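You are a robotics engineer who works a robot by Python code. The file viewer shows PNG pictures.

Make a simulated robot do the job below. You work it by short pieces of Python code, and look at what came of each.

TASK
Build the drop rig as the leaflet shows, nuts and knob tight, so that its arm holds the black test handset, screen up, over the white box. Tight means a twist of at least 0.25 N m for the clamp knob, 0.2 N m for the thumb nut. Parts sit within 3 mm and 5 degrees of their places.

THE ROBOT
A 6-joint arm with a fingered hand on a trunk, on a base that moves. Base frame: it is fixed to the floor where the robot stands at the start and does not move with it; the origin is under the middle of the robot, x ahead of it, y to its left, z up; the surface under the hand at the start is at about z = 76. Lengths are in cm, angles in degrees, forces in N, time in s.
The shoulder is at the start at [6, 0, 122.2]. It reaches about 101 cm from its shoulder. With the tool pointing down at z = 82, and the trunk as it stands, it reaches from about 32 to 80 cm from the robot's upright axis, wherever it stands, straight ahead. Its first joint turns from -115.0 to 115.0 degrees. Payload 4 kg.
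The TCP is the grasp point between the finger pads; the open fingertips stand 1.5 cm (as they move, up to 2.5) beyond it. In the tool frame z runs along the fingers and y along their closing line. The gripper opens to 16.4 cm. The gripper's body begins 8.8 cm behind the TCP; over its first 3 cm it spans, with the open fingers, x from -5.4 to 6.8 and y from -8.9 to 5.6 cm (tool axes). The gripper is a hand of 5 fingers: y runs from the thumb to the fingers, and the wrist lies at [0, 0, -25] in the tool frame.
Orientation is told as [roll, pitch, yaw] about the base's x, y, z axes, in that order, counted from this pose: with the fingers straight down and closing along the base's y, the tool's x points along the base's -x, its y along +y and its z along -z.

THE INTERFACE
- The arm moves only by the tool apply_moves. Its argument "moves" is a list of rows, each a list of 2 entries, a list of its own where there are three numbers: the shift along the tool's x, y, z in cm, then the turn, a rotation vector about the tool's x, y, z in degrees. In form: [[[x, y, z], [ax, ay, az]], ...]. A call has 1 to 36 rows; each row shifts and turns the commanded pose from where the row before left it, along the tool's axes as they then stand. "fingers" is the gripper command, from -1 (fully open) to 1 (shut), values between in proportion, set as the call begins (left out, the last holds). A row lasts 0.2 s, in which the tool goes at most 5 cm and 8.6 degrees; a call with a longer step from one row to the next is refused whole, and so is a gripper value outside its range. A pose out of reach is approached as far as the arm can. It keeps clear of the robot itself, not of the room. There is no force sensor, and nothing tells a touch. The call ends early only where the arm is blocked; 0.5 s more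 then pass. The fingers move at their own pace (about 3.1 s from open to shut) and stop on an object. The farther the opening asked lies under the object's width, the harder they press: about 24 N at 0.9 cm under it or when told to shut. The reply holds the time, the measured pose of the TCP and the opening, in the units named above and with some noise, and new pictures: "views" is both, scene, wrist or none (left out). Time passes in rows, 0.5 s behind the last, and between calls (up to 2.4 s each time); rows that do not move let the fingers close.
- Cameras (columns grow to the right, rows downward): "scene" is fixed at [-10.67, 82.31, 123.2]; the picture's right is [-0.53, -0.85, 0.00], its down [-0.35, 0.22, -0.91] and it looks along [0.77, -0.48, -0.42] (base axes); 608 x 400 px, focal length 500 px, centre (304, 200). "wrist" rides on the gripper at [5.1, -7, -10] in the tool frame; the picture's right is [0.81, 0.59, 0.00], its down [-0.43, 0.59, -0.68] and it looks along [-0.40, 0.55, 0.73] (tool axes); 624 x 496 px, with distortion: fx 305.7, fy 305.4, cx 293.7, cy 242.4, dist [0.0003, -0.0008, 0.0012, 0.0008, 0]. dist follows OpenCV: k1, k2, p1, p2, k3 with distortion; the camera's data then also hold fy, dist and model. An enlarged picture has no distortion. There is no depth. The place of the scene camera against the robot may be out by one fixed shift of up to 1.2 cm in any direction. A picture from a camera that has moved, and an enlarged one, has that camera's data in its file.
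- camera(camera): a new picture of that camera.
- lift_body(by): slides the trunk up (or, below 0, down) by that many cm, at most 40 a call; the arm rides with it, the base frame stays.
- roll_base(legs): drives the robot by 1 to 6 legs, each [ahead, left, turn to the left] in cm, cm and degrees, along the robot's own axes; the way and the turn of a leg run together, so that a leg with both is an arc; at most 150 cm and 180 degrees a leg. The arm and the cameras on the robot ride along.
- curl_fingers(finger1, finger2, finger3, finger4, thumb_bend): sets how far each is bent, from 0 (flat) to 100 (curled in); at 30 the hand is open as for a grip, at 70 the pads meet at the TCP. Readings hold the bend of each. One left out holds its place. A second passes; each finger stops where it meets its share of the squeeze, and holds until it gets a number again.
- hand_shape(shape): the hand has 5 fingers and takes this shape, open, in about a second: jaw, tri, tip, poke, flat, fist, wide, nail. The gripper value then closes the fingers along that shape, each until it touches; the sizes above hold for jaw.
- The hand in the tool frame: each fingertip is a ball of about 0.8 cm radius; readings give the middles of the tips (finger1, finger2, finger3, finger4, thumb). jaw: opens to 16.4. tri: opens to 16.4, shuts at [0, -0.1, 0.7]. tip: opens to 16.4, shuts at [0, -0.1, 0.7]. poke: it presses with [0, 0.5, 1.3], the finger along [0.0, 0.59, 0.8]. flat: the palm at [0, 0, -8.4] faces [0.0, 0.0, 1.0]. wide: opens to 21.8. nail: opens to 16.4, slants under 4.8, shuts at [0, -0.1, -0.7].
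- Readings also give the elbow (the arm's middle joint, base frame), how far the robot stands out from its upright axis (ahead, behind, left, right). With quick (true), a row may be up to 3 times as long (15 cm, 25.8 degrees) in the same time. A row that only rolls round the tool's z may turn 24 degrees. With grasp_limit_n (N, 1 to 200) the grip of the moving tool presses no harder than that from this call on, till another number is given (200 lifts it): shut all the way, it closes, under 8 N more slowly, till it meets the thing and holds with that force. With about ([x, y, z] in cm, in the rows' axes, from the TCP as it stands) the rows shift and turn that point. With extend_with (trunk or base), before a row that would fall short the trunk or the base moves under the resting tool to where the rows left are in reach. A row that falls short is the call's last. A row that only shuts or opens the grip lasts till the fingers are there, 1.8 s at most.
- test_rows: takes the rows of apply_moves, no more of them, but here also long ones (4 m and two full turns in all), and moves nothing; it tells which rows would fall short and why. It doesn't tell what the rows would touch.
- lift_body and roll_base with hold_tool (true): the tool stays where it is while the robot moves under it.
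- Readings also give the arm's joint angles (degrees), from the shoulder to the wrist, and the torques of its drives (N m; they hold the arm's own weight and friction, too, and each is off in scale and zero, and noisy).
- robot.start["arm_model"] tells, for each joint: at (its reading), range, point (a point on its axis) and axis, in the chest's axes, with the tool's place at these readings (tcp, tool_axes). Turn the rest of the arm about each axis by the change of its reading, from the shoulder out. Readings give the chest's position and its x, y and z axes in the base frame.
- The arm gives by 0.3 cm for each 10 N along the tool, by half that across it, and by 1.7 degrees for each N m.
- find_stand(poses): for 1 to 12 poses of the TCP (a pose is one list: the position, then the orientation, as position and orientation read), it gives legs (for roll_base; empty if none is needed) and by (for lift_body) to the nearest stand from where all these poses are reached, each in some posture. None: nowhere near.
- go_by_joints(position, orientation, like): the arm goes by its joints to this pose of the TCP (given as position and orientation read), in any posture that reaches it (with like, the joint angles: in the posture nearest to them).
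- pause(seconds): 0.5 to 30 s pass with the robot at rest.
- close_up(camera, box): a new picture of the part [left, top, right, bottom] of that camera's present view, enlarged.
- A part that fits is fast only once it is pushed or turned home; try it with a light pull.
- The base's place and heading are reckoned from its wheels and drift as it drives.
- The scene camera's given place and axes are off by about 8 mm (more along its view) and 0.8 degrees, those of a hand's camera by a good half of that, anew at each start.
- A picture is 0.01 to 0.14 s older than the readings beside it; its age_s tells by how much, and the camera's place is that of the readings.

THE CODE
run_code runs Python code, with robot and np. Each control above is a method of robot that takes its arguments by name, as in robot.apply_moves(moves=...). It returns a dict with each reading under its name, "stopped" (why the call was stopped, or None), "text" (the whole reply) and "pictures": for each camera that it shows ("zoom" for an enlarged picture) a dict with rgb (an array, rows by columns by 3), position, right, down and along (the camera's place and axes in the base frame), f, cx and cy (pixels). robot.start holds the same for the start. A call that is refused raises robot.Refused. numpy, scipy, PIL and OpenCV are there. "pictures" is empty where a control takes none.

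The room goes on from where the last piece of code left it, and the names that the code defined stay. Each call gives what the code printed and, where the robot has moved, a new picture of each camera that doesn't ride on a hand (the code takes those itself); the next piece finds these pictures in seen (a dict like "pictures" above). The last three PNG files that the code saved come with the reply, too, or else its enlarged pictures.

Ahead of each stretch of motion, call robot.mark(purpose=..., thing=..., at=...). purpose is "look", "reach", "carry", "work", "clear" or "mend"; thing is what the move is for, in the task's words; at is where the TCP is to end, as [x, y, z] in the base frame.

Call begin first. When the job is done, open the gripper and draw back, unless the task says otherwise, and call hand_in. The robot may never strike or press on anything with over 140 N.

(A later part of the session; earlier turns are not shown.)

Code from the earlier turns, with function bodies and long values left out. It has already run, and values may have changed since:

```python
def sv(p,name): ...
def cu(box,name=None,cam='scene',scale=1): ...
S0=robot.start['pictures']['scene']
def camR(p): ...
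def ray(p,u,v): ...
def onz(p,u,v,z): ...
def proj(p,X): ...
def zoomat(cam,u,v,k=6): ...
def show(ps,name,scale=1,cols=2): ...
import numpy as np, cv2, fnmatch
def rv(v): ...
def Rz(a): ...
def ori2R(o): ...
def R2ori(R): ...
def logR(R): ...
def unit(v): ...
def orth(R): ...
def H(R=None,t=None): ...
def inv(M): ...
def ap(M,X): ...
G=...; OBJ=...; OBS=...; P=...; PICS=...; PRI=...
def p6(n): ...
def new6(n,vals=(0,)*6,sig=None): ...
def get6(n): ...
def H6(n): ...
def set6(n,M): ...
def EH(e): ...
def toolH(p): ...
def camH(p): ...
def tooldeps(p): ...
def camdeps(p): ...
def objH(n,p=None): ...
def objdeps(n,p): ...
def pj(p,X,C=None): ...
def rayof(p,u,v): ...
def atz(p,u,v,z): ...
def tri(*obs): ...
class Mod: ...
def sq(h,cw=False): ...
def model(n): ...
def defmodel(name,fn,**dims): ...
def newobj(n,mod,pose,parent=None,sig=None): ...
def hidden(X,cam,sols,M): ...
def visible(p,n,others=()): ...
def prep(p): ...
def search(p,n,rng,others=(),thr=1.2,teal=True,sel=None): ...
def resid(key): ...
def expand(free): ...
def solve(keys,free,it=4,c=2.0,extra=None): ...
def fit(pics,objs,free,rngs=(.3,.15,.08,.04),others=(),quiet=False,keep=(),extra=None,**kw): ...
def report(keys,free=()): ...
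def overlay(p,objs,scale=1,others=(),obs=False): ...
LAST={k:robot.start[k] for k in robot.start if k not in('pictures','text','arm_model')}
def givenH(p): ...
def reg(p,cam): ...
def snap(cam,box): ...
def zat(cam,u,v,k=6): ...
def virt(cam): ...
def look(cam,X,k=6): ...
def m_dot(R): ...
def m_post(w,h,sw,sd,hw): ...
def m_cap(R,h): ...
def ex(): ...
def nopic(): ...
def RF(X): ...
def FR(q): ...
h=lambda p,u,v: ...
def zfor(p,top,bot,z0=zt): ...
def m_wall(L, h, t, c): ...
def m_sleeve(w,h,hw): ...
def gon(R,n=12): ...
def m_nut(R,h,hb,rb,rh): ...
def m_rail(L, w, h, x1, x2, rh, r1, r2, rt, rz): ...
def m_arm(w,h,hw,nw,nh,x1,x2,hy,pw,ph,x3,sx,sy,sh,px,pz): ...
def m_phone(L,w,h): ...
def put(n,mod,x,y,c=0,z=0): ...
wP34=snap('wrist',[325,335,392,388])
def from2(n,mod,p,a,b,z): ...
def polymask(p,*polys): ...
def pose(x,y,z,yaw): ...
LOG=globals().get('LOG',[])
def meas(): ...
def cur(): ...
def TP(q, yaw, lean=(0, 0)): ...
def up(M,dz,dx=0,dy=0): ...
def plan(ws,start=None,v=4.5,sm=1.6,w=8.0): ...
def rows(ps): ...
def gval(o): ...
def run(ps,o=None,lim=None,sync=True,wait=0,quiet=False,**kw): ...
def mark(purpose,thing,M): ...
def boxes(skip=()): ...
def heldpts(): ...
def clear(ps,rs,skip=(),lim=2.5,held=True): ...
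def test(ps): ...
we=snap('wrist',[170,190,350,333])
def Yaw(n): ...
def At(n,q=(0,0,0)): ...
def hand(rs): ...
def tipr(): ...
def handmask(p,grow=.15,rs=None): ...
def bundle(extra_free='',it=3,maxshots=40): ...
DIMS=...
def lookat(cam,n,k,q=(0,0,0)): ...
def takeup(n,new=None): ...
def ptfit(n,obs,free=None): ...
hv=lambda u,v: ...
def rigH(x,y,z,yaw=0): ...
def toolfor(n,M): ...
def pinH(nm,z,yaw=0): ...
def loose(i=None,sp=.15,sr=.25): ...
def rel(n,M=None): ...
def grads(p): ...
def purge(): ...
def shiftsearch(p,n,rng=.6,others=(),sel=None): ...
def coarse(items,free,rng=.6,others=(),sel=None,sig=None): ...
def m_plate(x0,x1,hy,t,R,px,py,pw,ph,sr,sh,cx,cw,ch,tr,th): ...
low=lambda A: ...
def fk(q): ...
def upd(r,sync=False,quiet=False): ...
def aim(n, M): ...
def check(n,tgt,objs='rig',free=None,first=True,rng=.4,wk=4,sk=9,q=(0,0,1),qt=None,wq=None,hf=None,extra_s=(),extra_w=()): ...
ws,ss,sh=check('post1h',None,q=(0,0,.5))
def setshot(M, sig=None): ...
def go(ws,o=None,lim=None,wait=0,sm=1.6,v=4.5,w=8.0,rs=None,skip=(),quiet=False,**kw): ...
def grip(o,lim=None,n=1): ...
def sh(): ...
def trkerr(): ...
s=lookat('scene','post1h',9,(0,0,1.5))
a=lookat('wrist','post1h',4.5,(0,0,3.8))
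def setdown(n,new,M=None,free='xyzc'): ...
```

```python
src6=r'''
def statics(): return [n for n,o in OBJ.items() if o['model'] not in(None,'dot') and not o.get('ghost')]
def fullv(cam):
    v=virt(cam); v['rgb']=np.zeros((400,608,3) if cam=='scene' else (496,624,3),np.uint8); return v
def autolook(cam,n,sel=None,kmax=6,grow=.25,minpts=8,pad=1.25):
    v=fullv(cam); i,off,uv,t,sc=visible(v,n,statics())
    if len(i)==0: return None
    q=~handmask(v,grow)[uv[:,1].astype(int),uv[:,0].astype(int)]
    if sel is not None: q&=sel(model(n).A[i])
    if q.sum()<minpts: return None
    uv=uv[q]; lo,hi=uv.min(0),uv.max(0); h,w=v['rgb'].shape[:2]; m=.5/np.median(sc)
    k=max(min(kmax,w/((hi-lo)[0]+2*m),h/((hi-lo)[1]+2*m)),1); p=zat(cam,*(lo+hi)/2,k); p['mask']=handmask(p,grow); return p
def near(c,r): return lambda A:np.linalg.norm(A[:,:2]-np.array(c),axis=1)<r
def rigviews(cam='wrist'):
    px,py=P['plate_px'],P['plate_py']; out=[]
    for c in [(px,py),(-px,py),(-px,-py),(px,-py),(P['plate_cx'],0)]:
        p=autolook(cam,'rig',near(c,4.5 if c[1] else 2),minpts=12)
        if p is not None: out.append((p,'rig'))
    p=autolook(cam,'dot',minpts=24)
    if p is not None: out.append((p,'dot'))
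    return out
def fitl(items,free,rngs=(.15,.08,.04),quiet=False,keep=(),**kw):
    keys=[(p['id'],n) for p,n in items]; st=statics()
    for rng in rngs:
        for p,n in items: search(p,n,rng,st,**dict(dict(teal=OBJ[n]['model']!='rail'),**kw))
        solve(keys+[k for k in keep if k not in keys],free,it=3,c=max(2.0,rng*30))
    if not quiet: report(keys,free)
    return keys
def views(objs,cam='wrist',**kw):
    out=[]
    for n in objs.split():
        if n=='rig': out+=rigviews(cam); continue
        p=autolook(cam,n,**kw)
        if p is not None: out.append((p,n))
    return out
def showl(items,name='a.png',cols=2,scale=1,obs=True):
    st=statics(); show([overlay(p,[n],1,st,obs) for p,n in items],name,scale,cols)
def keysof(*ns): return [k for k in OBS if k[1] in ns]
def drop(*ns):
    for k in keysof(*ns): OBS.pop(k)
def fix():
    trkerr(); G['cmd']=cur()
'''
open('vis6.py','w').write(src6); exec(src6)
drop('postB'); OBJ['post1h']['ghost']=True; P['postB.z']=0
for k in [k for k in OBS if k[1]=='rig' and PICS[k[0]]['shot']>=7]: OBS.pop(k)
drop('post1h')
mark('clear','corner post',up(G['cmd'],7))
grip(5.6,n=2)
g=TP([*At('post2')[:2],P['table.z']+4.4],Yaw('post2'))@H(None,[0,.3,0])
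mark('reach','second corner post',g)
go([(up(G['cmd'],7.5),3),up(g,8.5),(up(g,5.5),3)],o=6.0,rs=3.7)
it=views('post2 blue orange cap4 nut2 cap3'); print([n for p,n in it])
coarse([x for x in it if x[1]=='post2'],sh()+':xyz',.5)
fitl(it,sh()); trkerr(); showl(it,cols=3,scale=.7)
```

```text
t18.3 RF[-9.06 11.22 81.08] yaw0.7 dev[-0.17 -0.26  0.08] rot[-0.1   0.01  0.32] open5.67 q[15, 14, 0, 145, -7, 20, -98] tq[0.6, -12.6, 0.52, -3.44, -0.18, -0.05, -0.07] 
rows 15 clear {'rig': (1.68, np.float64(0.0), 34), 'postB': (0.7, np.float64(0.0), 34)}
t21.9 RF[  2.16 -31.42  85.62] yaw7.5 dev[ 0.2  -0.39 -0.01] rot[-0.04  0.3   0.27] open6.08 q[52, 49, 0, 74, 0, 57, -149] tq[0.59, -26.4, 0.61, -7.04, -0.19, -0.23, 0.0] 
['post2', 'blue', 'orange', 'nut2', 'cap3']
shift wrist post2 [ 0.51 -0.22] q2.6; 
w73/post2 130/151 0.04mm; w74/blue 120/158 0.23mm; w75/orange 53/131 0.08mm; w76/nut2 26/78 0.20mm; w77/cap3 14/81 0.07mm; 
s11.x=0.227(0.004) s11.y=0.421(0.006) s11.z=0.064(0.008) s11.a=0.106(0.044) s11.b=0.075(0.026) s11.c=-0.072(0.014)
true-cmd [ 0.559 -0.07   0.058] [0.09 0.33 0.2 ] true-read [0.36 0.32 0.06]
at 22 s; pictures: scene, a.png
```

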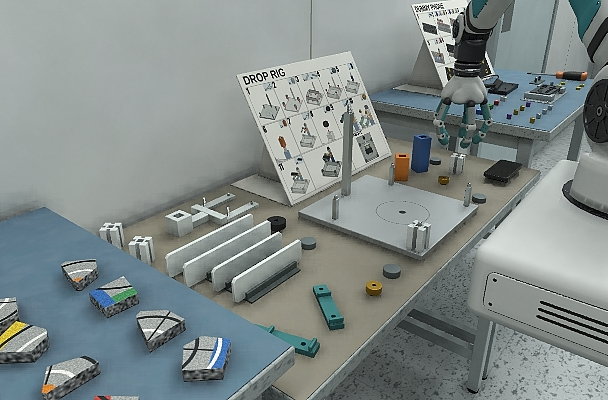

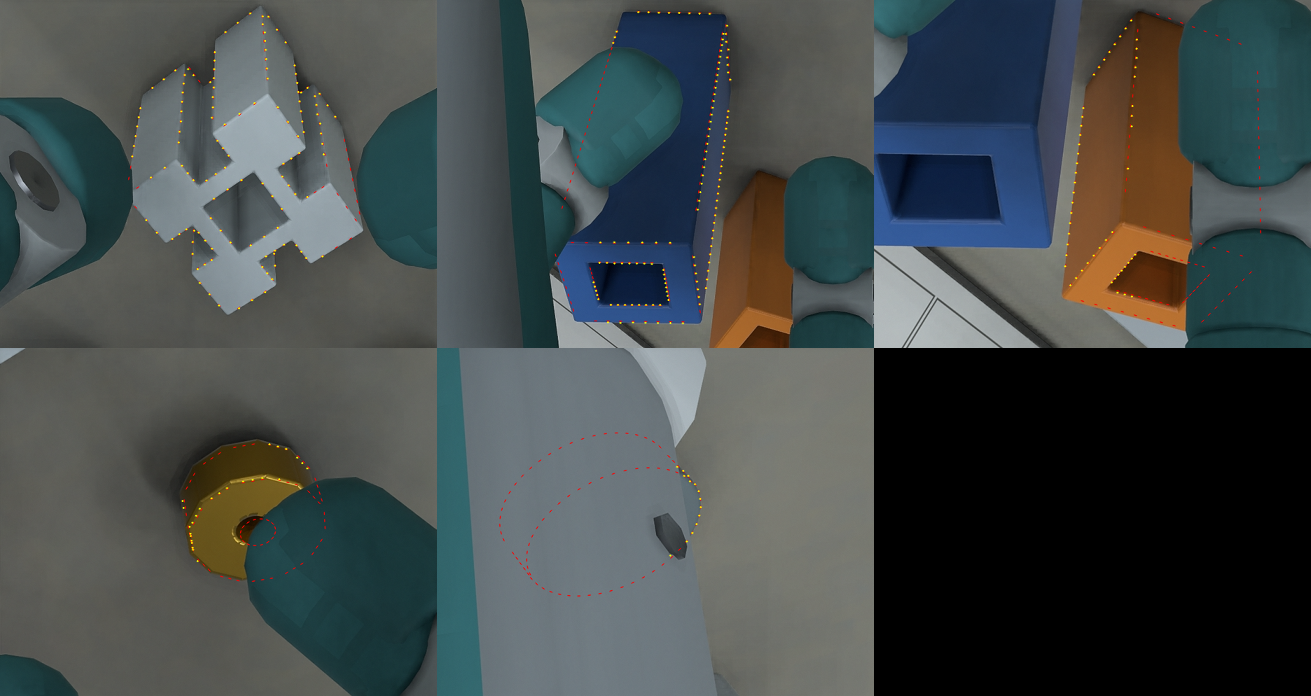

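```python
src7=r'''
TRK=(.07,.07,.07,.15,.15,.15)
def cmd(): return EH(G['epoch'])@G['chain']
def meas(): return EH(G['base'])@H(ori2R(LAST['orientation']),LAST['position'])
def newepoch(M,sig=(.3,.3,.3,.3,.3,.3)):
    G['epoch']=e=G['ne']=G.get('ne',1)+1; G['c%d'%e]=M[:3,3].copy(); new6('E%d'%e,sig=sig); G['chain']=M.copy()
def reg(p,cam):
    p['cam']=cam; p['id']=len(PICS); p['C']=givenH(p); p['epoch']=G['epoch']; p['shot']=G['shot']; p['T']=G['chain'].copy(); PICS.append(p); return p
def virt(cam):
    T=G['chain'].copy()
    if cam=='scene': return dict(cam=cam,C=givenH(S0),f=500.4,cx=304,cy=200,T=T,shot=G['shot'],epoch=G['epoch'])
    return dict(cam=cam,T=T,f=305.7,cx=293.7,cy=242.4,shot=G['shot'],epoch=G['epoch'])
def upd(r,reset=False,quiet=False):
    for k in r:
        if k not in('pictures','text'): LAST[k]=r[k]
    G['shot']+=1; new6(sh(),sig=TRK)
    M=meas(); C=cmd(); dv=M[:3,3]-C[:3,3]; dr=logR(M[:3,:3]@C[:3,:3].T); Q=Rz(-P['rig.c'])
    LOG.append(dict(LAST,dv=Q@dv,dr=Q@dr,shot=G['shot'],chain=G['chain'].copy(),epoch=G['epoch']))
    if not quiet: print('t%.1f RF%s yaw%.1f dev%s rot%s open%.2f q%s tq%s %s'%(r['time'],RF(C[:3,3]).round(2),R2ori(C[:3,:3])[2]-P['rig.c'],(Q@dv).round(2),(Q@dr).round(2),r['opening'],np.delete(np.round(r['joint angles']).astype(int),2).tolist(),np.delete(r['joint torques'],2).tolist(),r['stopped'] or ''))
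    if r['stopped']: print(r['text'])
    if reset or r['stopped']: newepoch(M)
    return r
def run(ps,o=None,lim=None,wait=0,quiet=False,**kw):
    R=rows(ps)+[[[0,0,0],[0,0,0]]]*wait; k=0
    while k<len(R):
        a=dict(kw)
        if k==0:
            if o is not None: a['fingers']=gval(o)
            if lim is not None: a['grasp_limit_n']=lim
        r=robot.apply_moves(moves=R[k:k+36],**a)
        for t,w in R[k:k+36]: G['chain']=G['chain']@H(rv(w),t)
        k+=36; upd(r,False,quiet)
        if r['stopped']: raise RuntimeError('stopped')
    return r
def pl(ws,start=None,**k): return plan(ws,start=cmd() if start is None else start,**k)
def go(ws,o=None,lim=None,wait=0,sm=1.6,v=4.5,w=8.0,rs=None,skip=(),quiet=False,minc=None,**kw):
    ps=pl(ws,sm=sm,v=v,w=w)
    if rs is not None:
        c=clear(ps,rs,skip)
        if minc is not None and any(x[0]<minc for k,x in c.items()): raise RuntimeError('too close')
    return run(ps,o=o,lim=lim,wait=wait,quiet=quiet,**kw)
def grip(o,lim=None,n=1): return run([cmd()],o=o,lim=lim,wait=n)
def mark(purpose,thing,M):
    X=ap(inv(EH(G['base'])),M[:3,3] if np.ndim(M)==2 else M); robot.mark(purpose=purpose,thing=thing,at=[round(float(x),1) for x in X])
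def trkerr():
    M=cur(); C=cmd(); Q=Rz(-P['rig.c']); print('true-cmd',(Q@(M[:3,3]-C[:3,3])).round(3),(Q@logR(M[:3,:3]@C[:3,:3].T)).round(2),'true-read',(Q@(M[:3,3]-meas()[:3,3])).round(2),(Q@logR(M[:3,:3]@meas()[:3,:3].T)).round(2))
def keep(M): return cmd()@inv(cur())@M
def aim(n,M): return keep(toolfor(n,M))
def bundle(extra_free='',it=3,quiet=False):
    keys=[k for k in OBS if len(OBS[k]['i']) and not OBJ[k[1]].get('nob')]
    tk=[k for k in keys if PICS[k[0]]['cam']=='wrist' or OBJ[k[1]]['parent']=='tool']
    fr='S W table.z rig:xyzc '+' '.join('s%d'%i for i in {PICS[k[0]]['shot'] for k in tk})
    for e in {PICS[k[0]]['epoch'] for k in tk}: fr+=' E1:xyc' if e==1 else ' E%d'%e if e>1 else ''
    for n in {k[1] for k in keys}:
        o=OBJ[n]
        if 'free' in o: fr+=' '+n+':'+o['free'] if o['free'] else ''
        elif o['parent']=='table': fr+=' '+n+(':xy' if o['model']=='cap' else ':xyc')
        elif o['parent']=='tool': fr+=' '+n
    fr+=' '+DIMS+' '+extra_free
    solve(keys,fr,it=it)
    if not quiet:
        report([], 'S W E1:xyc E%d table.z rig:xyzc'%G['epoch'])
        b=[k for k in keys if np.median(abs(resid(k)*OBS[k]['sc']))>.016]; print('poor:',end=' '); report(b); print()
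    return keys
def clear(ps,rs,skip=(),lim=2.0,held=True):
    pp=[ps[0]]
    for A,B in zip(ps,ps[1:]): pp+=[A+(B-A)*t for t in (1/3,2/3,1)]
    res={}
    for tag,S in (('',hand(rs)),('held:',heldpts() if held else [])):
        if len(S)==0: continue
        X=np.array([ap(M,S[:,:3]) for M in pp])
        for n,M,a,b in boxes(skip):
            q=ap(inv(M),X); e=np.maximum(a-q,q-b); d=np.linalg.norm(np.maximum(e,0),axis=-1)+np.minimum(e.max(-1),0)-S[:,3]
            i=np.unravel_index(d.argmin(),d.shape)
            if d[i]<lim and d[i]<res.get(tag+n,(99,))[0]: res[tag+n]=(round(float(d[i]),2),round(int(i[0])/3,1),int(i[1]))
    print('rows',len(ps)-1,'clear',res); return res
'''
C7=LOG[[l['shot'] for l in LOG].index(7)]; T7=toolH(ws[0]); now=G['cmd'].copy(); Tnow=cur()
open('vis7.py','w').write(src7); exec(src7)
G['base']=1; newepoch(now,sig=(.5,.5,.5,.5,.5,.5)); G['c2']=FR([0,0,85])
for p in ws+ss: p['epoch']=2; p['T']=T7.copy()
new6('s7',sig=TRK)
for p,n in it: p['epoch']=2; p['T']=now.copy()
new6(sh(),sig=TRK); set6(sh(),H(Tnow[:3,:3]@now[:3,:3].T,Tnow[:3,3]-now[:3,3]))
OBJ['post1h'].pop('ghost'); OBJ['postB']['ghost']=True
fit(ws+ss,'post1h rig',[],rngs=(.04,),quiet=True); fit([PICS[i] for i in (61,63,64,62,65)],'post1h rig',[],rngs=(.05,),quiet=True)
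OBJ['post1h']['ghost']=True; OBJ['postB'].pop('ghost')
OBS.pop((77,'cap3'))
it2=views('postB','scene'); fitl(it2,'postB:xyc',rngs=(.12,.06,.04))
bundle(it=4); fitl(it[:4],[],rngs=(.08,),quiet=True); bundle(); trkerr(); print(get6('s7'),get6('s6'),get6('s2'),get6('s1'),get6('postB'),get6('post1h')); nopic()
```

```text
s78/postB 127/129 0.07mm; 
postB.x=-8.914(0.006) postB.y=10.938(0.011) postB.c=0.365(0.232)
S.x=0.332(0.373) S.y=0.287(0.375) S.z=-0.675(0.323) S.a=0.229(0.012) S.b=0.228(0.014) S.c=0.078(0.181) W.x=-0.059(0.302) W.y=-0.050(0.311) W.z=-0.330(0.306) W.a=0.086(0.084) W.b=-0.126(0.116) W.c=0.405(0.117) E1.x=0.120(0.163) E1.y=0.054(0.157) E1.c=-0.185(0.168) E2.x=0.037(0.158) E2.y=0.070(0.158) E2.z=-0.015(0.075) E2.a=-0.097(0.128) E2.b=0.078(0.147) E2.c=0.145(0.168) table.z=75.813(0.321) rig.x=56.561(0.306) rig.y=17.696(0.311) rig.z=77.423(0.321) rig.c=19.380(0.181)
poor: s39/cap4 82/82 0.17mm; s39/nut2 84/84 0.20mm; w54/nut1 49/78 0.20mm; 

S.x=0.299(0.373) S.y=0.318(0.375) S.z=-0.654(0.323) S.a=0.235(0.012) S.b=0.232(0.014) S.c=0.078(0.181) W.x=-0.068(0.302) W.y=-0.062(0.311) W.z=-0.337(0.306) W.a=0.090(0.084) W.b=-0.135(0.116) W.c=0.403(0.117) E1.x=0.116(0.163) E1.y=0.068(0.157) E1.c=-0.179(0.168) E2.x=0.034(0.158) E2.y=0.076(0.158) E2.z=-0.028(0.075) E2.a=-0.158(0.127) E2.b=0.134(0.147) E2.c=0.143(0.168) table.z=75.790(0.321) rig.x=56.570(0.306) rig.y=17.684(0.311) rig.z=77.399(0.321) rig.c=19.376(0.181)
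poor: s39/cap4 82/82 0.17mm; s39/nut2 84/84 0.20mm; w54/nut1 49/78 0.19mm; w76/nut2 36/78 0.18mm; 

true-cmd [ 0.051 -0.013 -0.002] [-0.06  0.03 -0.11] true-read [-0.16  0.4   0.03] [-0.12 -0.09 -0.24]
[-0.051 -0.003  0.001  0.043  0.003 -0.038] [-0.005  0.147  0.01  -0.098  0.163  0.023] [-0.056 -0.064  0.023  0.028 -0.035  0.013] [ 0.061 -0.083 -0.008 -0.007 -0.087  0.027] [-8.946 11.008  0.041  0.     0.     0.393] [-0.094 -0.668 -3.814  2.375 -0.205 -0.782]
at 22 s; pictures: z.png
```

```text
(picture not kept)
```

```python
g=keep(TP([*At('post2')[:2],P['table.z']+4.3],Yaw('post2'))@H(None,[0,.45,0]))
go([(g,2.5)],sm=1.2); grip(0,lim=16,n=2); print(LAST['bend'])
takeup('post2'); P['post2h.a']=2
g=toolfor('post2h',pinH('D',6.2))
mark('carry','second corner post',g)
go([(up(cmd(),8.3),3.5),up(g,1.2,-1.5),(g,1.5)],rs=2.6,minc=-.3)
def heldviews(n,qs=((0,0,3.8),(0,0,.5)),k=4.5,sq=(0,0,1),sk=9):
    ws=[lookat('wrist',n,k,q) for q in qs]
    for p in ws: p.pop('mask')
    s=lookat('scene',n,sk,sq); s['mask']=handmask(s,.3)
    return [(p,n) for p in ws],[(s,n)]
hw,hs=heldviews('post2h')
coarse(hw[:1],'post2h:xy',.6,sel=lambda A:A[:,2]>4.3)
fitl(hw,'post2h',rngs=(.15,.1,.06,.03))
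it=views('rig')+views('postB'); print([n for p,n in it])
showl(hw+hs+it,cols=3,scale=.7)
```

```text
t23.8 RF[  1.88 -30.81  80.09] yaw7.3 dev[-0.08 -0.35 -0.15] rot[ 0.27 -0.13  0.06] open6.08 q[53, 53, 75, 0, 52, -149] tq[0.47, -26.45, -6.75, -0.24, -0.18, 0.01] 
t25.5 RF[  1.88 -30.81  80.09] yaw7.3 dev[-0.08 -0.35 -0.16] rot[ 0.27 -0.13  0.06] open3.14 q[53, 54, 75, 0, 52, -149] tq[0.56, -26.15, -7.17, -0.2, -0.16, -0.03] 
[63.0, 61.0, 62.0, 62.0, 63.0]
rows 10 clear {'held:table': (-0.05, 0.0, 69), 'held:rig': (1.09, 10.0, 79)}
t28.2 RF[  8.89 -10.29  87.88] yaw0.1 dev[-0.18 -0.05  0.09] rot[0.1  0.03 0.14] open2.74 q[33, 33, 99, -2, 48, -121] tq[0.73, -21.3, -7.15, -0.12, -0.22, -0.09] 
shift wrist post2h [ 0.21 -0.07] q2.3; 
w79/post2h 50/126 0.02mm; w80/post2h 53/122 0.04mm; 
post2h.x=-0.292(0.022) post2h.y=-0.487(0.027) post2h.z=-4.066(0.026) post2h.a=3.333(0.227) post2h.b=-0.143(0.196) post2h.c=-1.443(0.175)
['rig', 'rig', 'postB']
at 28 s; pictures: scene, a.png
```

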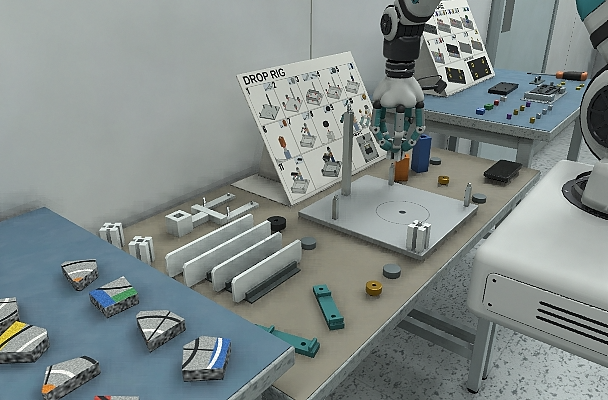

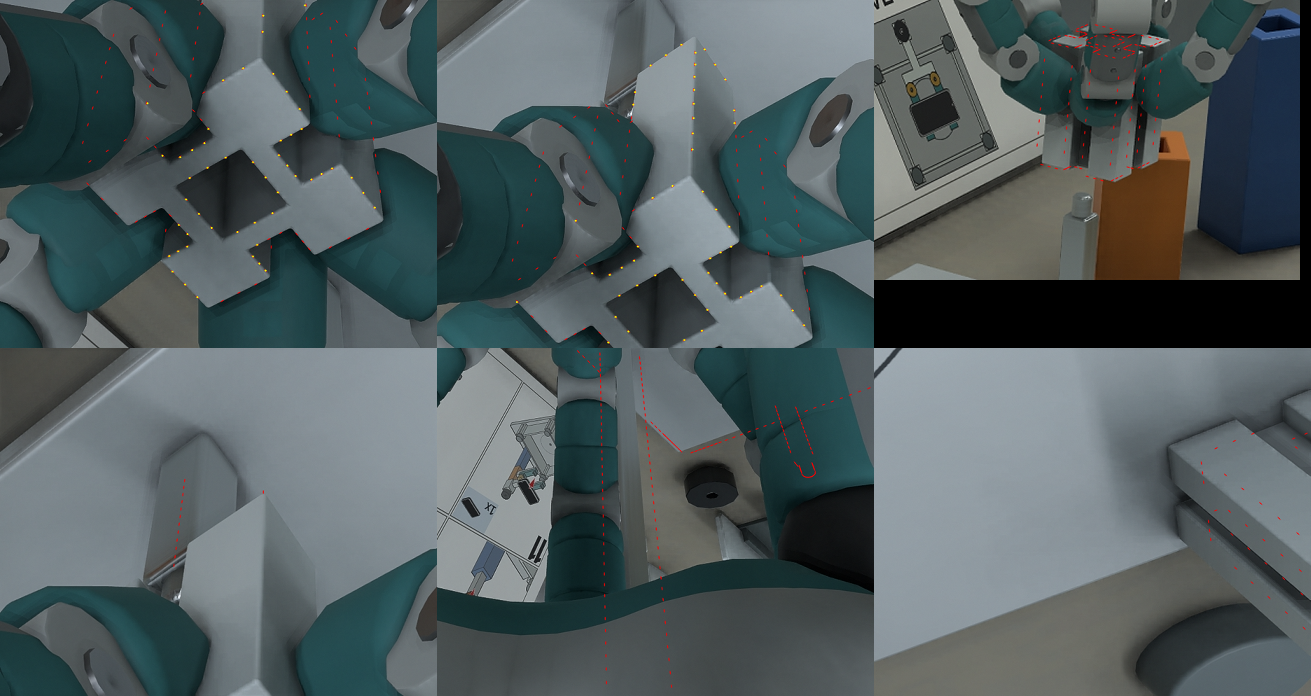

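```python
sr=rigviews('scene'); fitl(sr,[],rngs=(.15,)); 
loose(None,.3,.3)
coarse([it[0],it[2]]+hs,sh()+':xyz',.8,others=statics())
fitl(hw+hs+it,sh()+' post2h',rngs=(.1,.06,.04)); trkerr()
print('rel',rel('post2h',pinH('D',0)))
showl(hs+it+sr[:2],cols=3,scale=.7)
```

```text
s85/rig 119/121 0.08mm; s86/rig 45/45 0.12mm; s87/rig 86/86 0.12mm; s88/rig 123/123 0.11mm; s89/rig 168/170 0.09mm; s90/dot 32/32 0.06mm; 
shift wrist rig [-0.48  0.23] q2.5; shift wrist postB [-0.81 -0.12] q2.3; shift scene post2h [0.23 0.  ] q2.6; 
w79/post2h 50/126 0.03mm; w80/post2h 54/122 0.04mm; s81/post2h 41/147 0.03mm; w82/rig 16/18 0.08mm; w83/rig 47/163 0.06mm; w84/postB 33/45 0.09mm; 
s14.x=-0.425(0.014) s14.y=0.092(0.017) s14.z=0.163(0.027) s14.a=0.146(0.070) s14.b=-0.111(0.044) s14.c=0.025(0.047) post2h.x=-0.296(0.017) post2h.y=-0.490(0.021) post2h.z=-4.065(0.020) post2h.a=3.299(0.202) post2h.b=-0.103(0.168) post2h.c=-1.435(0.163)
true-cmd [-0.37   0.227  0.164] [ 0.1  -0.15  0.03] true-read [-0.19  0.28  0.07] [ 0.   -0.19 -0.11]
rel [-0.697  0.228  6.598  1.4   -0.286 -1.298]
at 28 s; pictures: a.png
```

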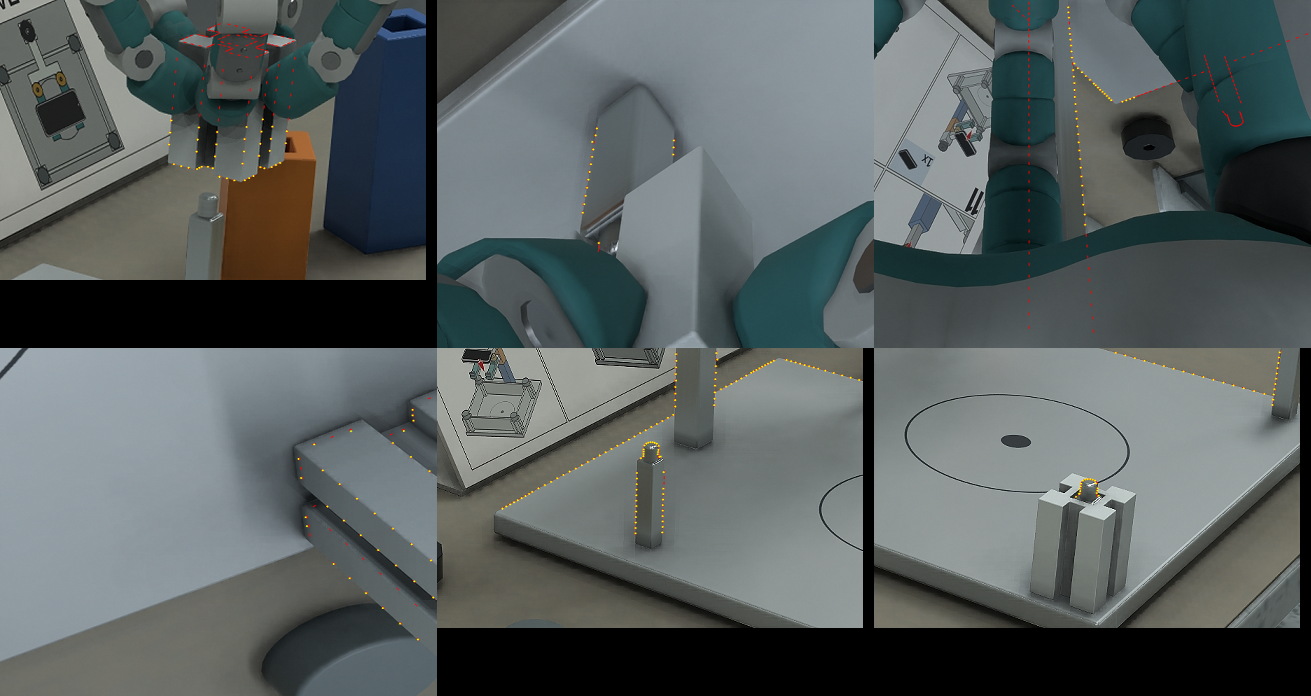

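```python
TRK=(.2,.2,.15,.2,.2,.2)
for i in range(G['shot']+1):
    for k,sg in zip(p6('s%d'%i),TRK): PRI[k]=(0.,sg)
_upd=upd
def upd(r,reset=False,quiet=False):
    prev=get6(sh()); e=G['epoch']; last=LOG[-1].get('chain'); _upd(r,reset,quiet)
    if G['epoch']==e and last is not None:
        f=np.exp(-(np.linalg.norm(last[:3,3]-G['chain'][:3,3])/30)**2)
        for k,v in zip(p6(sh()),prev*f): P[k]=float(v)
    return r
def keep(M):
    C=cmd(); T=cur(); return H(C[:3,:3]@T[:3,:3].T@M[:3,:3],M[:3,3]+C[:3,3]-T[:3,3])
bundle(); trkerr(); print('rel',rel('post2h',pinH('D',0)))
go([(aim('post2h',pinH('D',5.9)),.8),(aim('post2h',pinH('D',4.7)),.8)],sm=1)
def recheck(n,tgt,objs='rig',qs=((0,0,3.8),(0,0,.5)),k=4.5,sq=(0,0,.5),sk=9,rngs=(.1,.06,.04),pic=True,co=0):
    hw,hs=heldviews(n,qs,k,sq,sk); it=views(objs); drop(n)
    if co: coarse(it+hs,sh()+':xyz',co,others=statics())
    fitl(hw+hs+it,sh()+' '+n,rngs=rngs); trkerr(); print('rel',rel(n,tgt))
    if pic: showl(hw[-1:]+hs+it[:1],cols=3,scale=.7)
    else: nopic()
    purge(); return hw,hs,it
_=recheck('post2h',pinH('D',0),'rig postB')
```

```text
S.x=0.182(0.428) S.y=0.297(0.419) S.z=-0.686(0.328) S.a=0.237(0.011) S.b=0.239(0.012) S.c=0.188(0.238) W.x=-0.064(0.312) W.y=-0.026(0.317) W.z=-0.236(0.316) W.a=0.111(0.104) W.b=-0.037(0.160) W.c=0.329(0.168) E1.x=0.114(0.243) E1.y=0.044(0.236) E1.c=-0.156(0.217) E2.x=-0.049(0.231) E2.y=0.091(0.231) E2.z=0.029(0.115) E2.a=-0.089(0.152) E2.b=0.020(0.157) E2.c=0.100(0.199) table.z=75.729(0.331) rig.x=56.601(0.346) rig.y=17.766(0.348) rig.z=77.339(0.330) rig.c=19.483(0.238)
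poor: s39/cap4 82/82 0.17mm; s39/nut2 84/84 0.20mm; w54/nut1 49/78 0.18mm; w76/nut2 36/78 0.18mm; 

true-cmd [-0.244  0.178  0.094] [ 0.06 -0.06  0.05] true-read [-0.15  0.28  0.08] [-0.01 -0.22 -0.15]
rel [-0.693  0.227  6.595  1.435 -0.36  -1.322]
t29.2 RF[  9.43 -10.46  86.04] yaw1.3 dev[ 0.09 -0.17  0.06] rot[-0.    0.3   0.18] open2.74 q[32, 36, 97, -4, 46, -119] tq[0.36, -22.97, -7.01, -0.26, -0.38, -0.02] 
w91/post2h 52/130 0.03mm; w92/post2h 52/120 0.04mm; s93/post2h 24/147 0.08mm; w94/rig 34/156 0.05mm; w95/dot 8/32 0.10mm; w96/postB 9/13 0.23mm; 
s15.x=-0.011(0.018) s15.y=0.006(0.020) s15.z=0.060(0.030) s15.a=0.183(0.099) s15.b=0.301(0.050) s15.c=0.278(0.077) post2h.x=-0.266(0.018) post2h.y=-0.381(0.023) post2h.z=-4.136(0.023) post2h.a=3.445(0.214) post2h.b=0.032(0.180) post2h.c=-0.992(0.174)
true-cmd [-0.008  0.009  0.06 ] [0.27 0.22 0.28] true-read [-0.1   0.17  0.  ] [ 0.28 -0.08  0.1 ]
rel [ 0.207 -0.143  4.656  0.306  0.453  0.567]
at 29 s; pictures: scene, a.png
```

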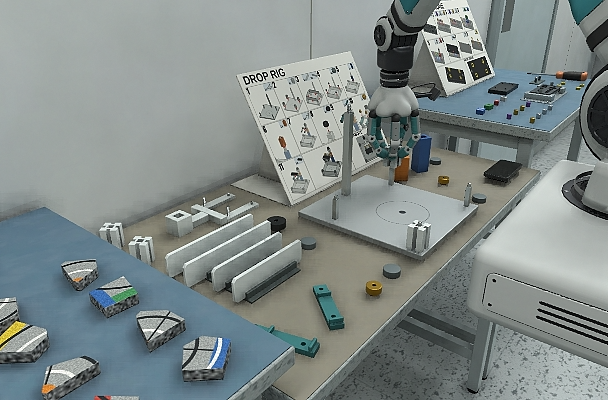

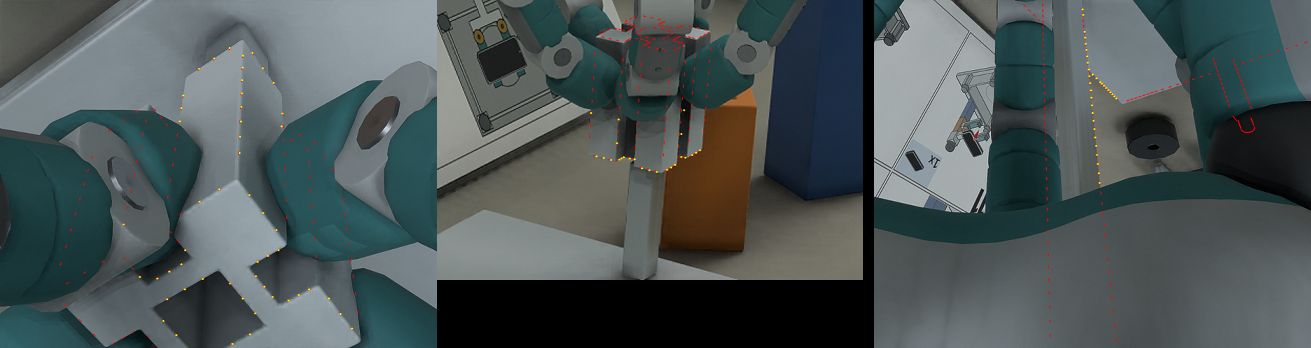

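```python
hw,hs,it=_
s=lookat('scene','post2h',14,(0,0,.5)); s['mask']=handmask(s,.3)
a=lookat('wrist','post2h',8,(-1,-1,-1.2)); a.pop('mask')
print(shiftsearch(s,'post2h',.5,statics()))
show([overlay(s,'post2h rig'),overlay(a,'post2h rig')],'a.png',1.2)
```

```text
(array([-1.,  1.]), np.float64(2.651054721966507), np.float64(0.016246318119915514))
at 29 s; pictures: a.png
```

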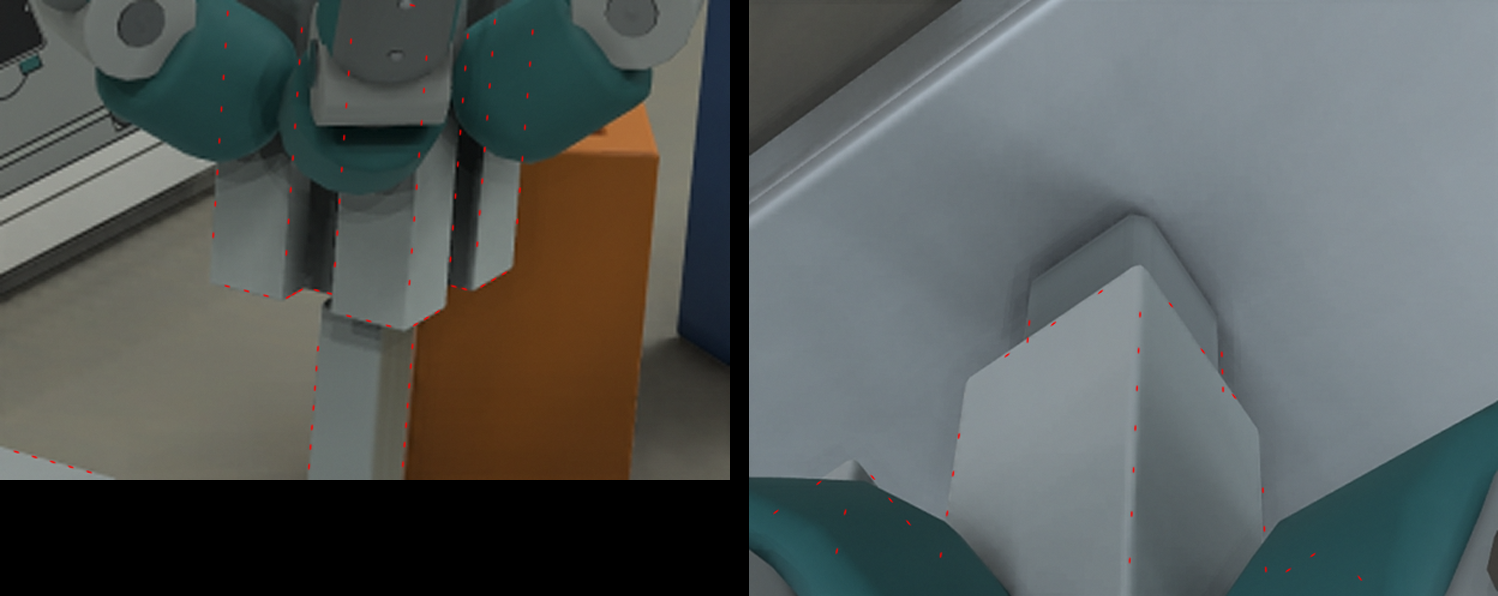

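```python
from scipy.optimize import least_squares
JI=[0,1,3,4,5,6]
def q7(q): o=np.zeros(7); o[JI]=q; return o
def ik(M,q0):
    def f(q):
        T=fk(q7(q)); return np.r_[T[:3,3]-M[:3,3],logR(T[:3,:3]@M[:3,:3].T)*.4]
    r=least_squares(f,q0); return r.x,r.cost
def chestH(): return EH(G['base'])@H(Rz(20.5),[8.1,21.4,122.22-(75+LAST['trunk travel left (down, up)'][0])])
pq=None
for l in LOG:
    if l['shot']<7: continue
    C=EH(2)@(l['chain'] if 'chain' in l else l['cmd']); q=np.array(l['joint angles'])[JI]
    qc,_c=ik(inv(chestH())@C,q); Fq=chestH()@fk(q7(q)); Q=Rz(-P['rig.c'])
    print(l['shot'],'q-qcmd',(q-qc).round(2),'moved',None if pq is None else (qc-pq).round(1),'fk-cmd',(Q@(Fq[:3,3]-C[:3,3])).round(2),'true-cmd',(Q@get6('s%d'%l['shot'])[:3]).round(2),'chest',l['chest position']); pq=qc
nopic()
```

```text
7 q-qcmd [ 0.64 -0.02  0.23  0.52 -0.53 -0.95] moved None fk-cmd [-0.07 -0.2  -0.09] true-cmd [-0.   -0.08 -0.04] chest [7.99, 21.26, 109.3]
8 q-qcmd [ 0.64 -0.07  0.02  0.25 -0.07 -1.14] moved [ 0.1  3.7  0.2 -0.4 -4.2  0.4] fk-cmd [-0.05 -0.29  0.02] true-cmd [0.26 0.18 0.17] chest [7.99, 21.26, 109.3]
9 q-qcmd [ 0.82 -0.31 -0.1   0.66  0.16 -1.65] moved [ 0.   5.4 -0.3 -1.4 -5.1  1.5] fk-cmd [ 0.07 -0.38  0.19] true-cmd [ 0.22  0.2  -0.12] chest [7.96, 21.29, 109.31]
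10 q-qcmd [ 0.82 -0.11 -0.1   0.36 -0.04 -1.35] moved [ 0.  0. -0.  0.  0. -0.] fk-cmd [ 0.06 -0.41  0.09] true-cmd [ 0.16  0.26 -0.08] chest [8.0, 21.26, 109.3]
11 q-qcmd [ 0.02  0.7  -1.38  0.04  0.62 -0.25] moved [ 38.   33.8 -69.6   7.1  35.9 -51.6] fk-cmd [ 0.3  -0.39  0.07] true-cmd [ 0.24 -0.08 -0.05] chest [8.29, 21.22, 109.23]
12 q-qcmd [ 0.2   0.4  -0.78  0.32  0.43 -0.58] moved [ 0.6  4.7  0.4  0.3 -5.1 -0.3] fk-cmd [ 0.07 -0.27  0.02] true-cmd [0. 0. 0.] chest [8.3, 21.22, 109.23]
13 q-qcmd [ 0.2   0.5  -0.78  0.32  0.53 -0.68] moved [ 0.  0. -0.  0.  0. -0.] fk-cmd [ 0.01 -0.19 -0.1 ] true-cmd [0. 0. 0.] chest [8.3, 21.22, 109.23]
14 q-qcmd [ 0.26 -0.47  0.32  0.31  0.08 -0.61] moved [-19.9 -19.9  22.6  -2.4  -3.7  28.6] fk-cmd [-0.2  -0.06  0.26] true-cmd [-0.24  0.18  0.09] chest [8.06, 21.24, 109.19]
15 q-qcmd [ 0.15  0.08 -0.3   0.06  0.27 -0.33] moved [-0.9  2.5 -0.8 -2.  -2.1  1. ] fk-cmd [ 0.03 -0.17  0.09] true-cmd [-0.01  0.01  0.06] chest [8.09, 21.24, 109.19]
at 29 s; pictures: z.png
```

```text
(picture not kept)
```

```python
go([(aim('post2h',pinH('D',4.55)@H(None,[.03,-.02,0])),.15),(aim('post2h',pinH('D',3.7)@H(None,[.03,-.02,0])),.4)],sm=1)
_=recheck('post2h',pinH('D',0),'rig postB',co=.3)
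```

```text
t30.7 RF[  9.22 -10.32  85.08] yaw0.7 dev[ 0.2  -0.16  0.05] rot[0.22 0.15 0.15] open2.75 q[32, 36, 98, -4, 44, -119] tq[0.47, -22.58, -7.15, -0.04, -0.51, -0.09] 
shift wrist rig [ 0.03 -0.06] q2.2; shift wrist dot [ 0.12 -0.08] q4.4; shift scene post2h [-0.05 -0.03] q2.7; 
w99/post2h 51/130 0.03mm; w100/post2h 52/120 0.04mm; s101/post2h 41/147 0.05mm; w102/rig 33/148 0.04mm; w103/dot 32/32 0.08mm; 
s16.x=-0.015(0.018) s16.y=0.086(0.012) s16.z=0.073(0.025) s16.a=0.087(0.097) s16.b=0.003(0.064) s16.c=0.073(0.076) post2h.x=-0.294(0.014) post2h.y=-0.378(0.018) post2h.z=-4.120(0.018) post2h.a=3.738(0.196) post2h.b=0.413(0.162) post2h.c=-0.902(0.163)
true-cmd [0.015 0.086 0.073] [ 0.08 -0.03  0.07] true-read [-0.18  0.24  0.03] [-0.14 -0.18 -0.07]
rel [ 0.04   0.048  3.729  0.098  0.137 -0.126]
at 31 s; pictures: scene, a.png
```

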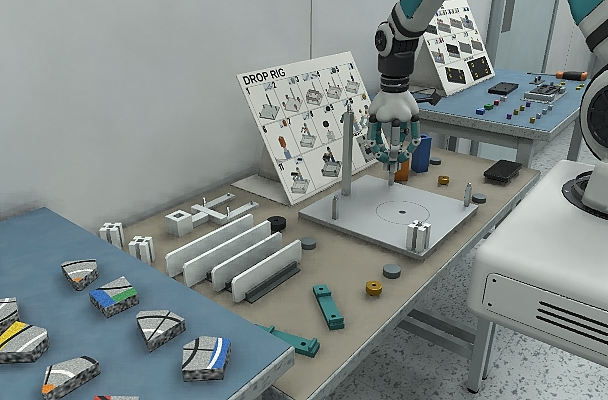

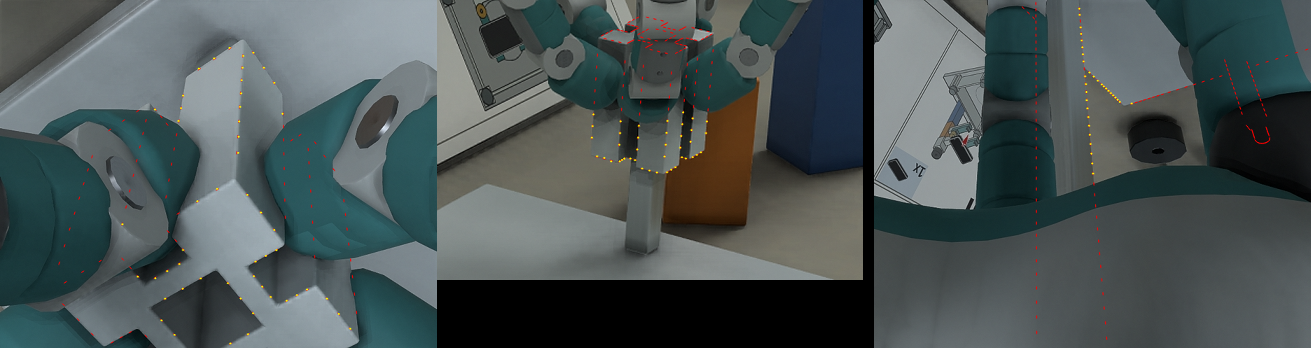

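```python
def seat(n,new,M,z=-.12,v=1.0):
    g=aim(n,M); d=up(g,z); go([(up(g,.6),v),(d,.45)],sm=1)
    OBJ[n]['ghost']=True; OBJ[new]=dict(model=OBJ[n]['model'],parent='rig',free='xyc'); new6(new); set6(new,inv(objH('rig'))@M)
    for k in 'xy': PRI[new+'.'+k]=(P[new+'.'+k],.06)
seat('post2h','postD',pinH('D',0))
s=lookat('scene','postD',9,(0,0,1.5)); s['mask']=handmask(s,.3); fitl([(s,'postD')],'postD:z',rngs=(.2,.1,.05)); ok=abs(P['postD.z'])<.15; drop('postD'); P['postD.z']=0
assert ok
mark('clear','second corner post',up(cmd(),7)); grip(5.6,n=1)
psi=Yaw('post3')-54
g=TP([*At('post3')[:2],P['table.z']+4.3],psi)
mark('reach','third corner post',g)
go([(up(cmd(),6.5),3),TP([1.5,-3,89],-3),TP([3,12,89],-8),up(g,8),(up(g,5.8),1.2)],o=6.0,rs=3.7,minc=.4)
it=views('post3 post4 arm wall4'); print([n for p,n in it])
coarse([x for x in it if x[1]=='post3'],sh()+':xyz',.7)
fitl([x for x in it if x[1].startswith('post')],sh()); trkerr(); 
w=reg(robot.camera(camera='wrist')['pictures']['wrist'],'wrist')
showl(it,cols=4,scale=.5); show([w],'b.png',1.3)
```

```text
t32.4 RF[  9.17 -10.36  81.23] yaw0.8 dev[ 0.03 -0.23  0.11] rot[-0.18 -0.12  0.12] open2.85 q[32, 40, 99, -5, 39, -118] tq[0.82, -21.23, -4.8, -0.36, 0.46, 0.02] 
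s104/postD 21/119 0.35mm; 
postD.z=0.000(31.623)
t34.1 RF[  9.17 -10.36  81.23] yaw0.8 dev[ 0.08 -0.17 -0.01] rot[-0.18 -0.12  0.12] open5.77 q[32, 40, 99, -5, 39, -118] tq[0.32, -22.5, -6.28, -0.23, -0.2, 0.0] 
rows 21 clear {'rig': (1.68, 0.0, 34), 'orange': (1.55, 0.0, 33), 'postD': (0.69, 0.0, 34)}
t38.8 RF[26.97 43.   85.83] yaw-20.8 dev[-0.02  0.3   0.03] rot[-0.41  0.05  0.4 ] open6.05 q[-19, 56, 60, 0, 63, -50] tq[0.67, -28.3, -7.47, -0.17, -0.16, -0.09] 
['post3', 'post4', 'arm', 'wall4']
shift wrist post3 [-0.06  0.11] q3.9; 
w105/post3 120/125 0.04mm; w106/post4 92/147 0.05mm; 
s19.x=-0.117(0.007) s19.y=0.004(0.010) s19.z=-0.071(0.020) s19.a=-0.234(0.076) s19.b=-0.166(0.071) s19.c=0.225(0.030)
true-cmd [-0.109  0.043 -0.071] [-0.28 -0.08  0.23] true-read [-0.09 -0.26 -0.1 ] [ 0.13 -0.13 -0.18]
at 39 s; pictures: scene, a.png, b.png
```

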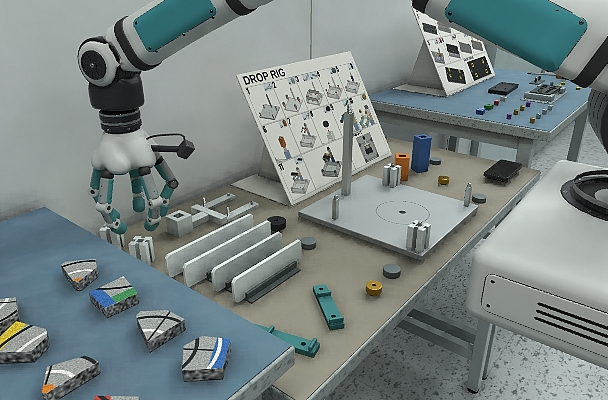

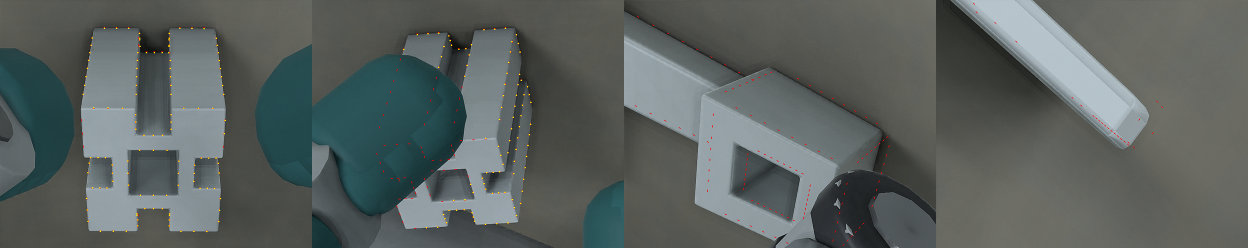

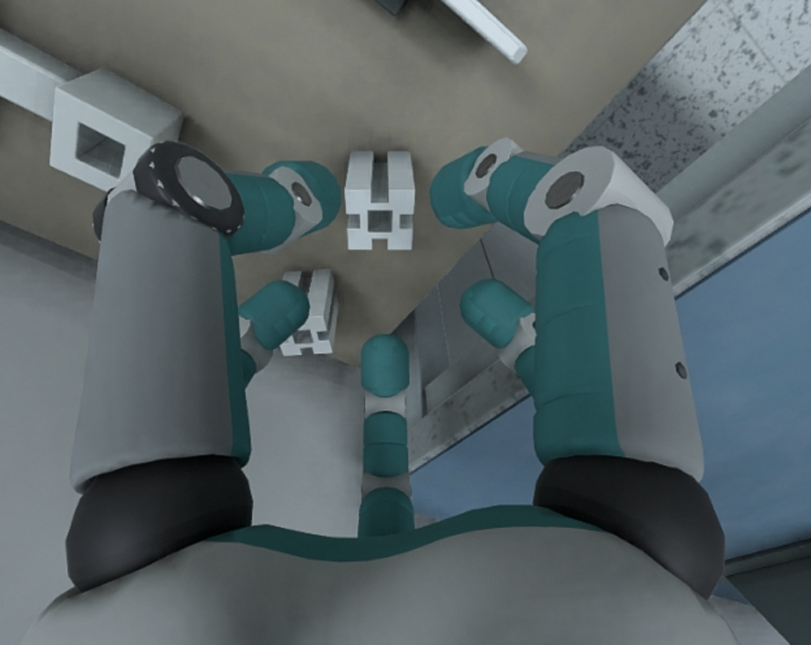

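```python
it2=views('postD','scene'); fitl(it2,'postD:xyzc',rngs=(.15,.08,.04)); P['postD.z']=0
ws_=zat('wrist',350,225,4.5); show([ws_,overlay(it2[0][0],'postD')],'a.png')
bundle()
```

```text
s110/postD 127/128 0.05mm; 
postD.x=8.918(0.028) postD.y=-10.931(0.053) postD.z=0.004(0.023) postD.c=-0.110(0.328)
S.x=0.189(0.406) S.y=0.271(0.415) S.z=-0.678(0.326) S.a=0.235(0.011) S.b=0.239(0.012) S.c=0.195(0.210) W.x=-0.089(0.280) W.y=-0.034(0.300) W.z=-0.252(0.305) W.a=0.071(0.094) W.b=-0.023(0.132) W.c=0.301(0.138) E1.x=0.097(0.242) E1.y=0.033(0.234) E1.c=-0.177(0.216) E2.x=-0.068(0.209) E2.y=0.096(0.211) E2.z=0.048(0.099) E2.a=-0.144(0.103) E2.b=0.044(0.129) E2.c=0.208(0.185) table.z=75.743(0.330) rig.x=56.615(0.316) rig.y=17.748(0.322) rig.z=77.352(0.329) rig.c=19.493(0.210)
poor: s39/cap4 82/82 0.17mm; s39/nut2 84/84 0.20mm; w54/nut1 49/78 0.17mm; w76/nut2 36/78 0.19mm; w96/postB 9/13 0.16mm;
at 39 s; pictures: a.png
```

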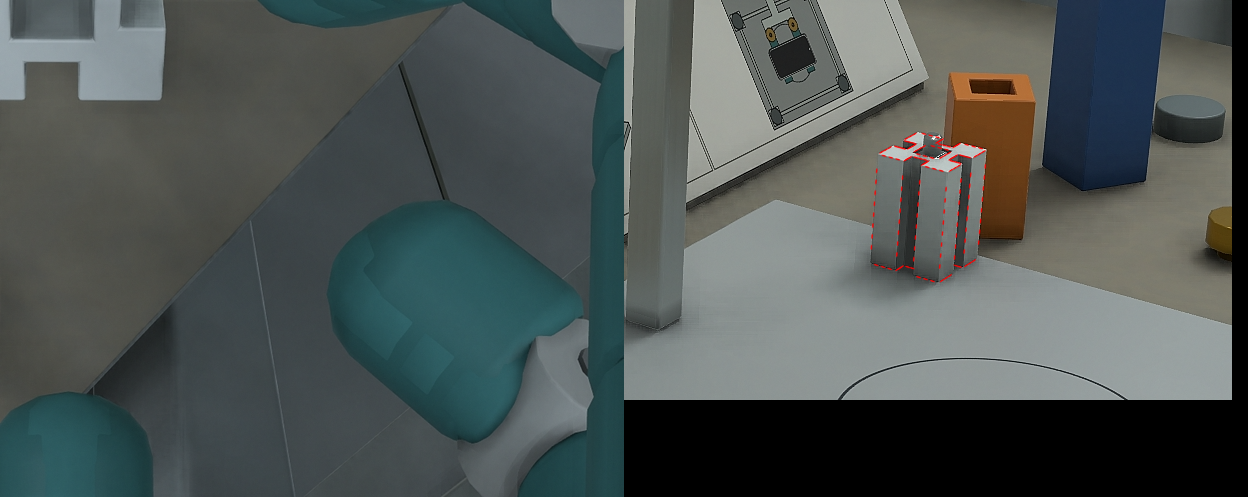

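```python
o,d1=rayof(we,965-624,638-497);_,d2=rayof(we,955-624,762-497);n1=np.cross(d1,d2)
for uv in [(402,64),(446,200)]:
    o2,d=rayof(ws_,*uv); print('dark',RF(o2+d*((o-o2)@n1)/(d@n1)))
o,d1=rayof(wP34,1100-624,305);_,d2=rayof(wP34,1128-624,440);n1=np.cross(d1,d2)
for uv in [(251,225),(295,495)]:
    o2,d=rayof(ws_,*uv); print('light',RF(o2+d*((o-o2)@n1)/(d@n1)))
g=keep(TP([*At('post3')[:2],P['table.z']+4.3],Yaw('post3')-54)@H(None,[.12,-.16,0]))
go([(g,2.2)],sm=1.2,rs=3.7); grip(0,lim=16,n=2); print(LAST['bend'])
takeup('post3')
g=toolfor('post3h',pinH('C',6.0))
mark('carry','third corner post',g)
go([(up(cmd(),8.5),3.5),TP([2,8,90],-40),up(g,2.0),(g,.7)],rs=2.6,minc=-.3)
hw,hs=heldviews('post3h')
coarse(hw[:1],'post3h:xy',.8,sel=lambda A:A[:,2]>4.3)
fitl(hw,'post3h',rngs=(.15,.1,.06,.03))
it=views('rig postD'); print([n for p,n in it])
coarse(it+hs,sh()+':xyz',.6,others=statics())
fitl(hw+hs+it,sh()+' post3h',rngs=(.1,.06,.04)); trkerr(); print('rel',rel('post3h',pinH('C',0)))
showl(hw+hs+it,cols=3,scale=.7)
```

```text
dark [41.844 74.122 33.875]
dark [42.443 74.895 44.329]
light [37.065 56.285 64.856]
light [36.914 56.129 75.186]
rows 4 clear {'bluetable': (1.45, 2.3, 10), 'wall4': (1.63, 4.0, 5), 'post3': (0.81, 3.0, 34)}
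t40.7 RF[26.82 42.9  80.08] yaw-21.0 dev[ 0.33  0.05 -0.09] rot[-0.03 -0.04 -0.16] open6.05 q[-18, 61, 61, 0, 58, -50] tq[0.76, -28.29, -7.09, -0.1, -0.13, -0.1] 
t42.8 RF[26.82 42.9  80.08] yaw-21.0 dev[ 0.33  0.05 -0.12] rot[-0.03 -0.04 -0.16] open2.73 q[-18, 61, 61, 0, 58, -50] tq[0.73, -28.51, -7.27, -0.15, -0.03, -0.04] 
[65.0, 65.0, 62.0, 64.0, 63.0]
rows 22 clear {'held:table': (0.03, 0.0, 55), 'held:rig': (0.89, 22.0, 79)}
t48.5 RF[ -9.13 -10.92  87.65] yaw-54.0 dev[ 0.01 -0.37 -0.12] rot[0.21 0.04 0.13] open2.70 q[47, 18, 124, 0, 39, -83] tq[0.67, -16.13, -5.88, -0.18, -0.03, -0.04] 
shift wrist post3h [-0.02  0.2 ] q3.0; 
w112/post3h 54/98 0.03mm; w113/post3h 48/87 0.05mm; 
post3h.x=0.210(0.022) post3h.y=0.195(0.026) post3h.z=-4.287(0.026) post3h.a=-2.011(0.215) post3h.b=0.900(0.203) post3h.c=54.196(0.195)
['rig', 'rig']
shift wrist rig [0.4  0.02] q2.4; shift wrist rig [0.28 0.01] q3.3; shift scene post3h [-0.05  0.02] q2.2; 
w112/post3h 55/98 0.03mm; w113/post3h 47/87 0.04mm; s114/post3h 38/146 0.05mm; w115/rig 37/71 0.06mm; w116/rig 32/38 0.08mm; 
s22.x=0.231(0.025) s22.y=-0.214(0.012) s22.z=-0.117(0.029) s22.a=0.103(0.051) s22.b=0.107(0.089) s22.c=0.094(0.037) post3h.x=0.202(0.021) post3h.y=0.183(0.024) post3h.z=-4.286(0.023) post3h.a=-2.136(0.208) post3h.b=0.986(0.201) post3h.c=54.240(0.182)
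true-cmd [ 0.147 -0.278 -0.117] [0.13 0.07 0.09] true-read [0.14 0.09 0.01] [-0.08  0.03 -0.04]
rel [ 0.209 -0.32   5.898 -0.32   2.371  0.333]
at 48 s; pictures: scene, a.png
```

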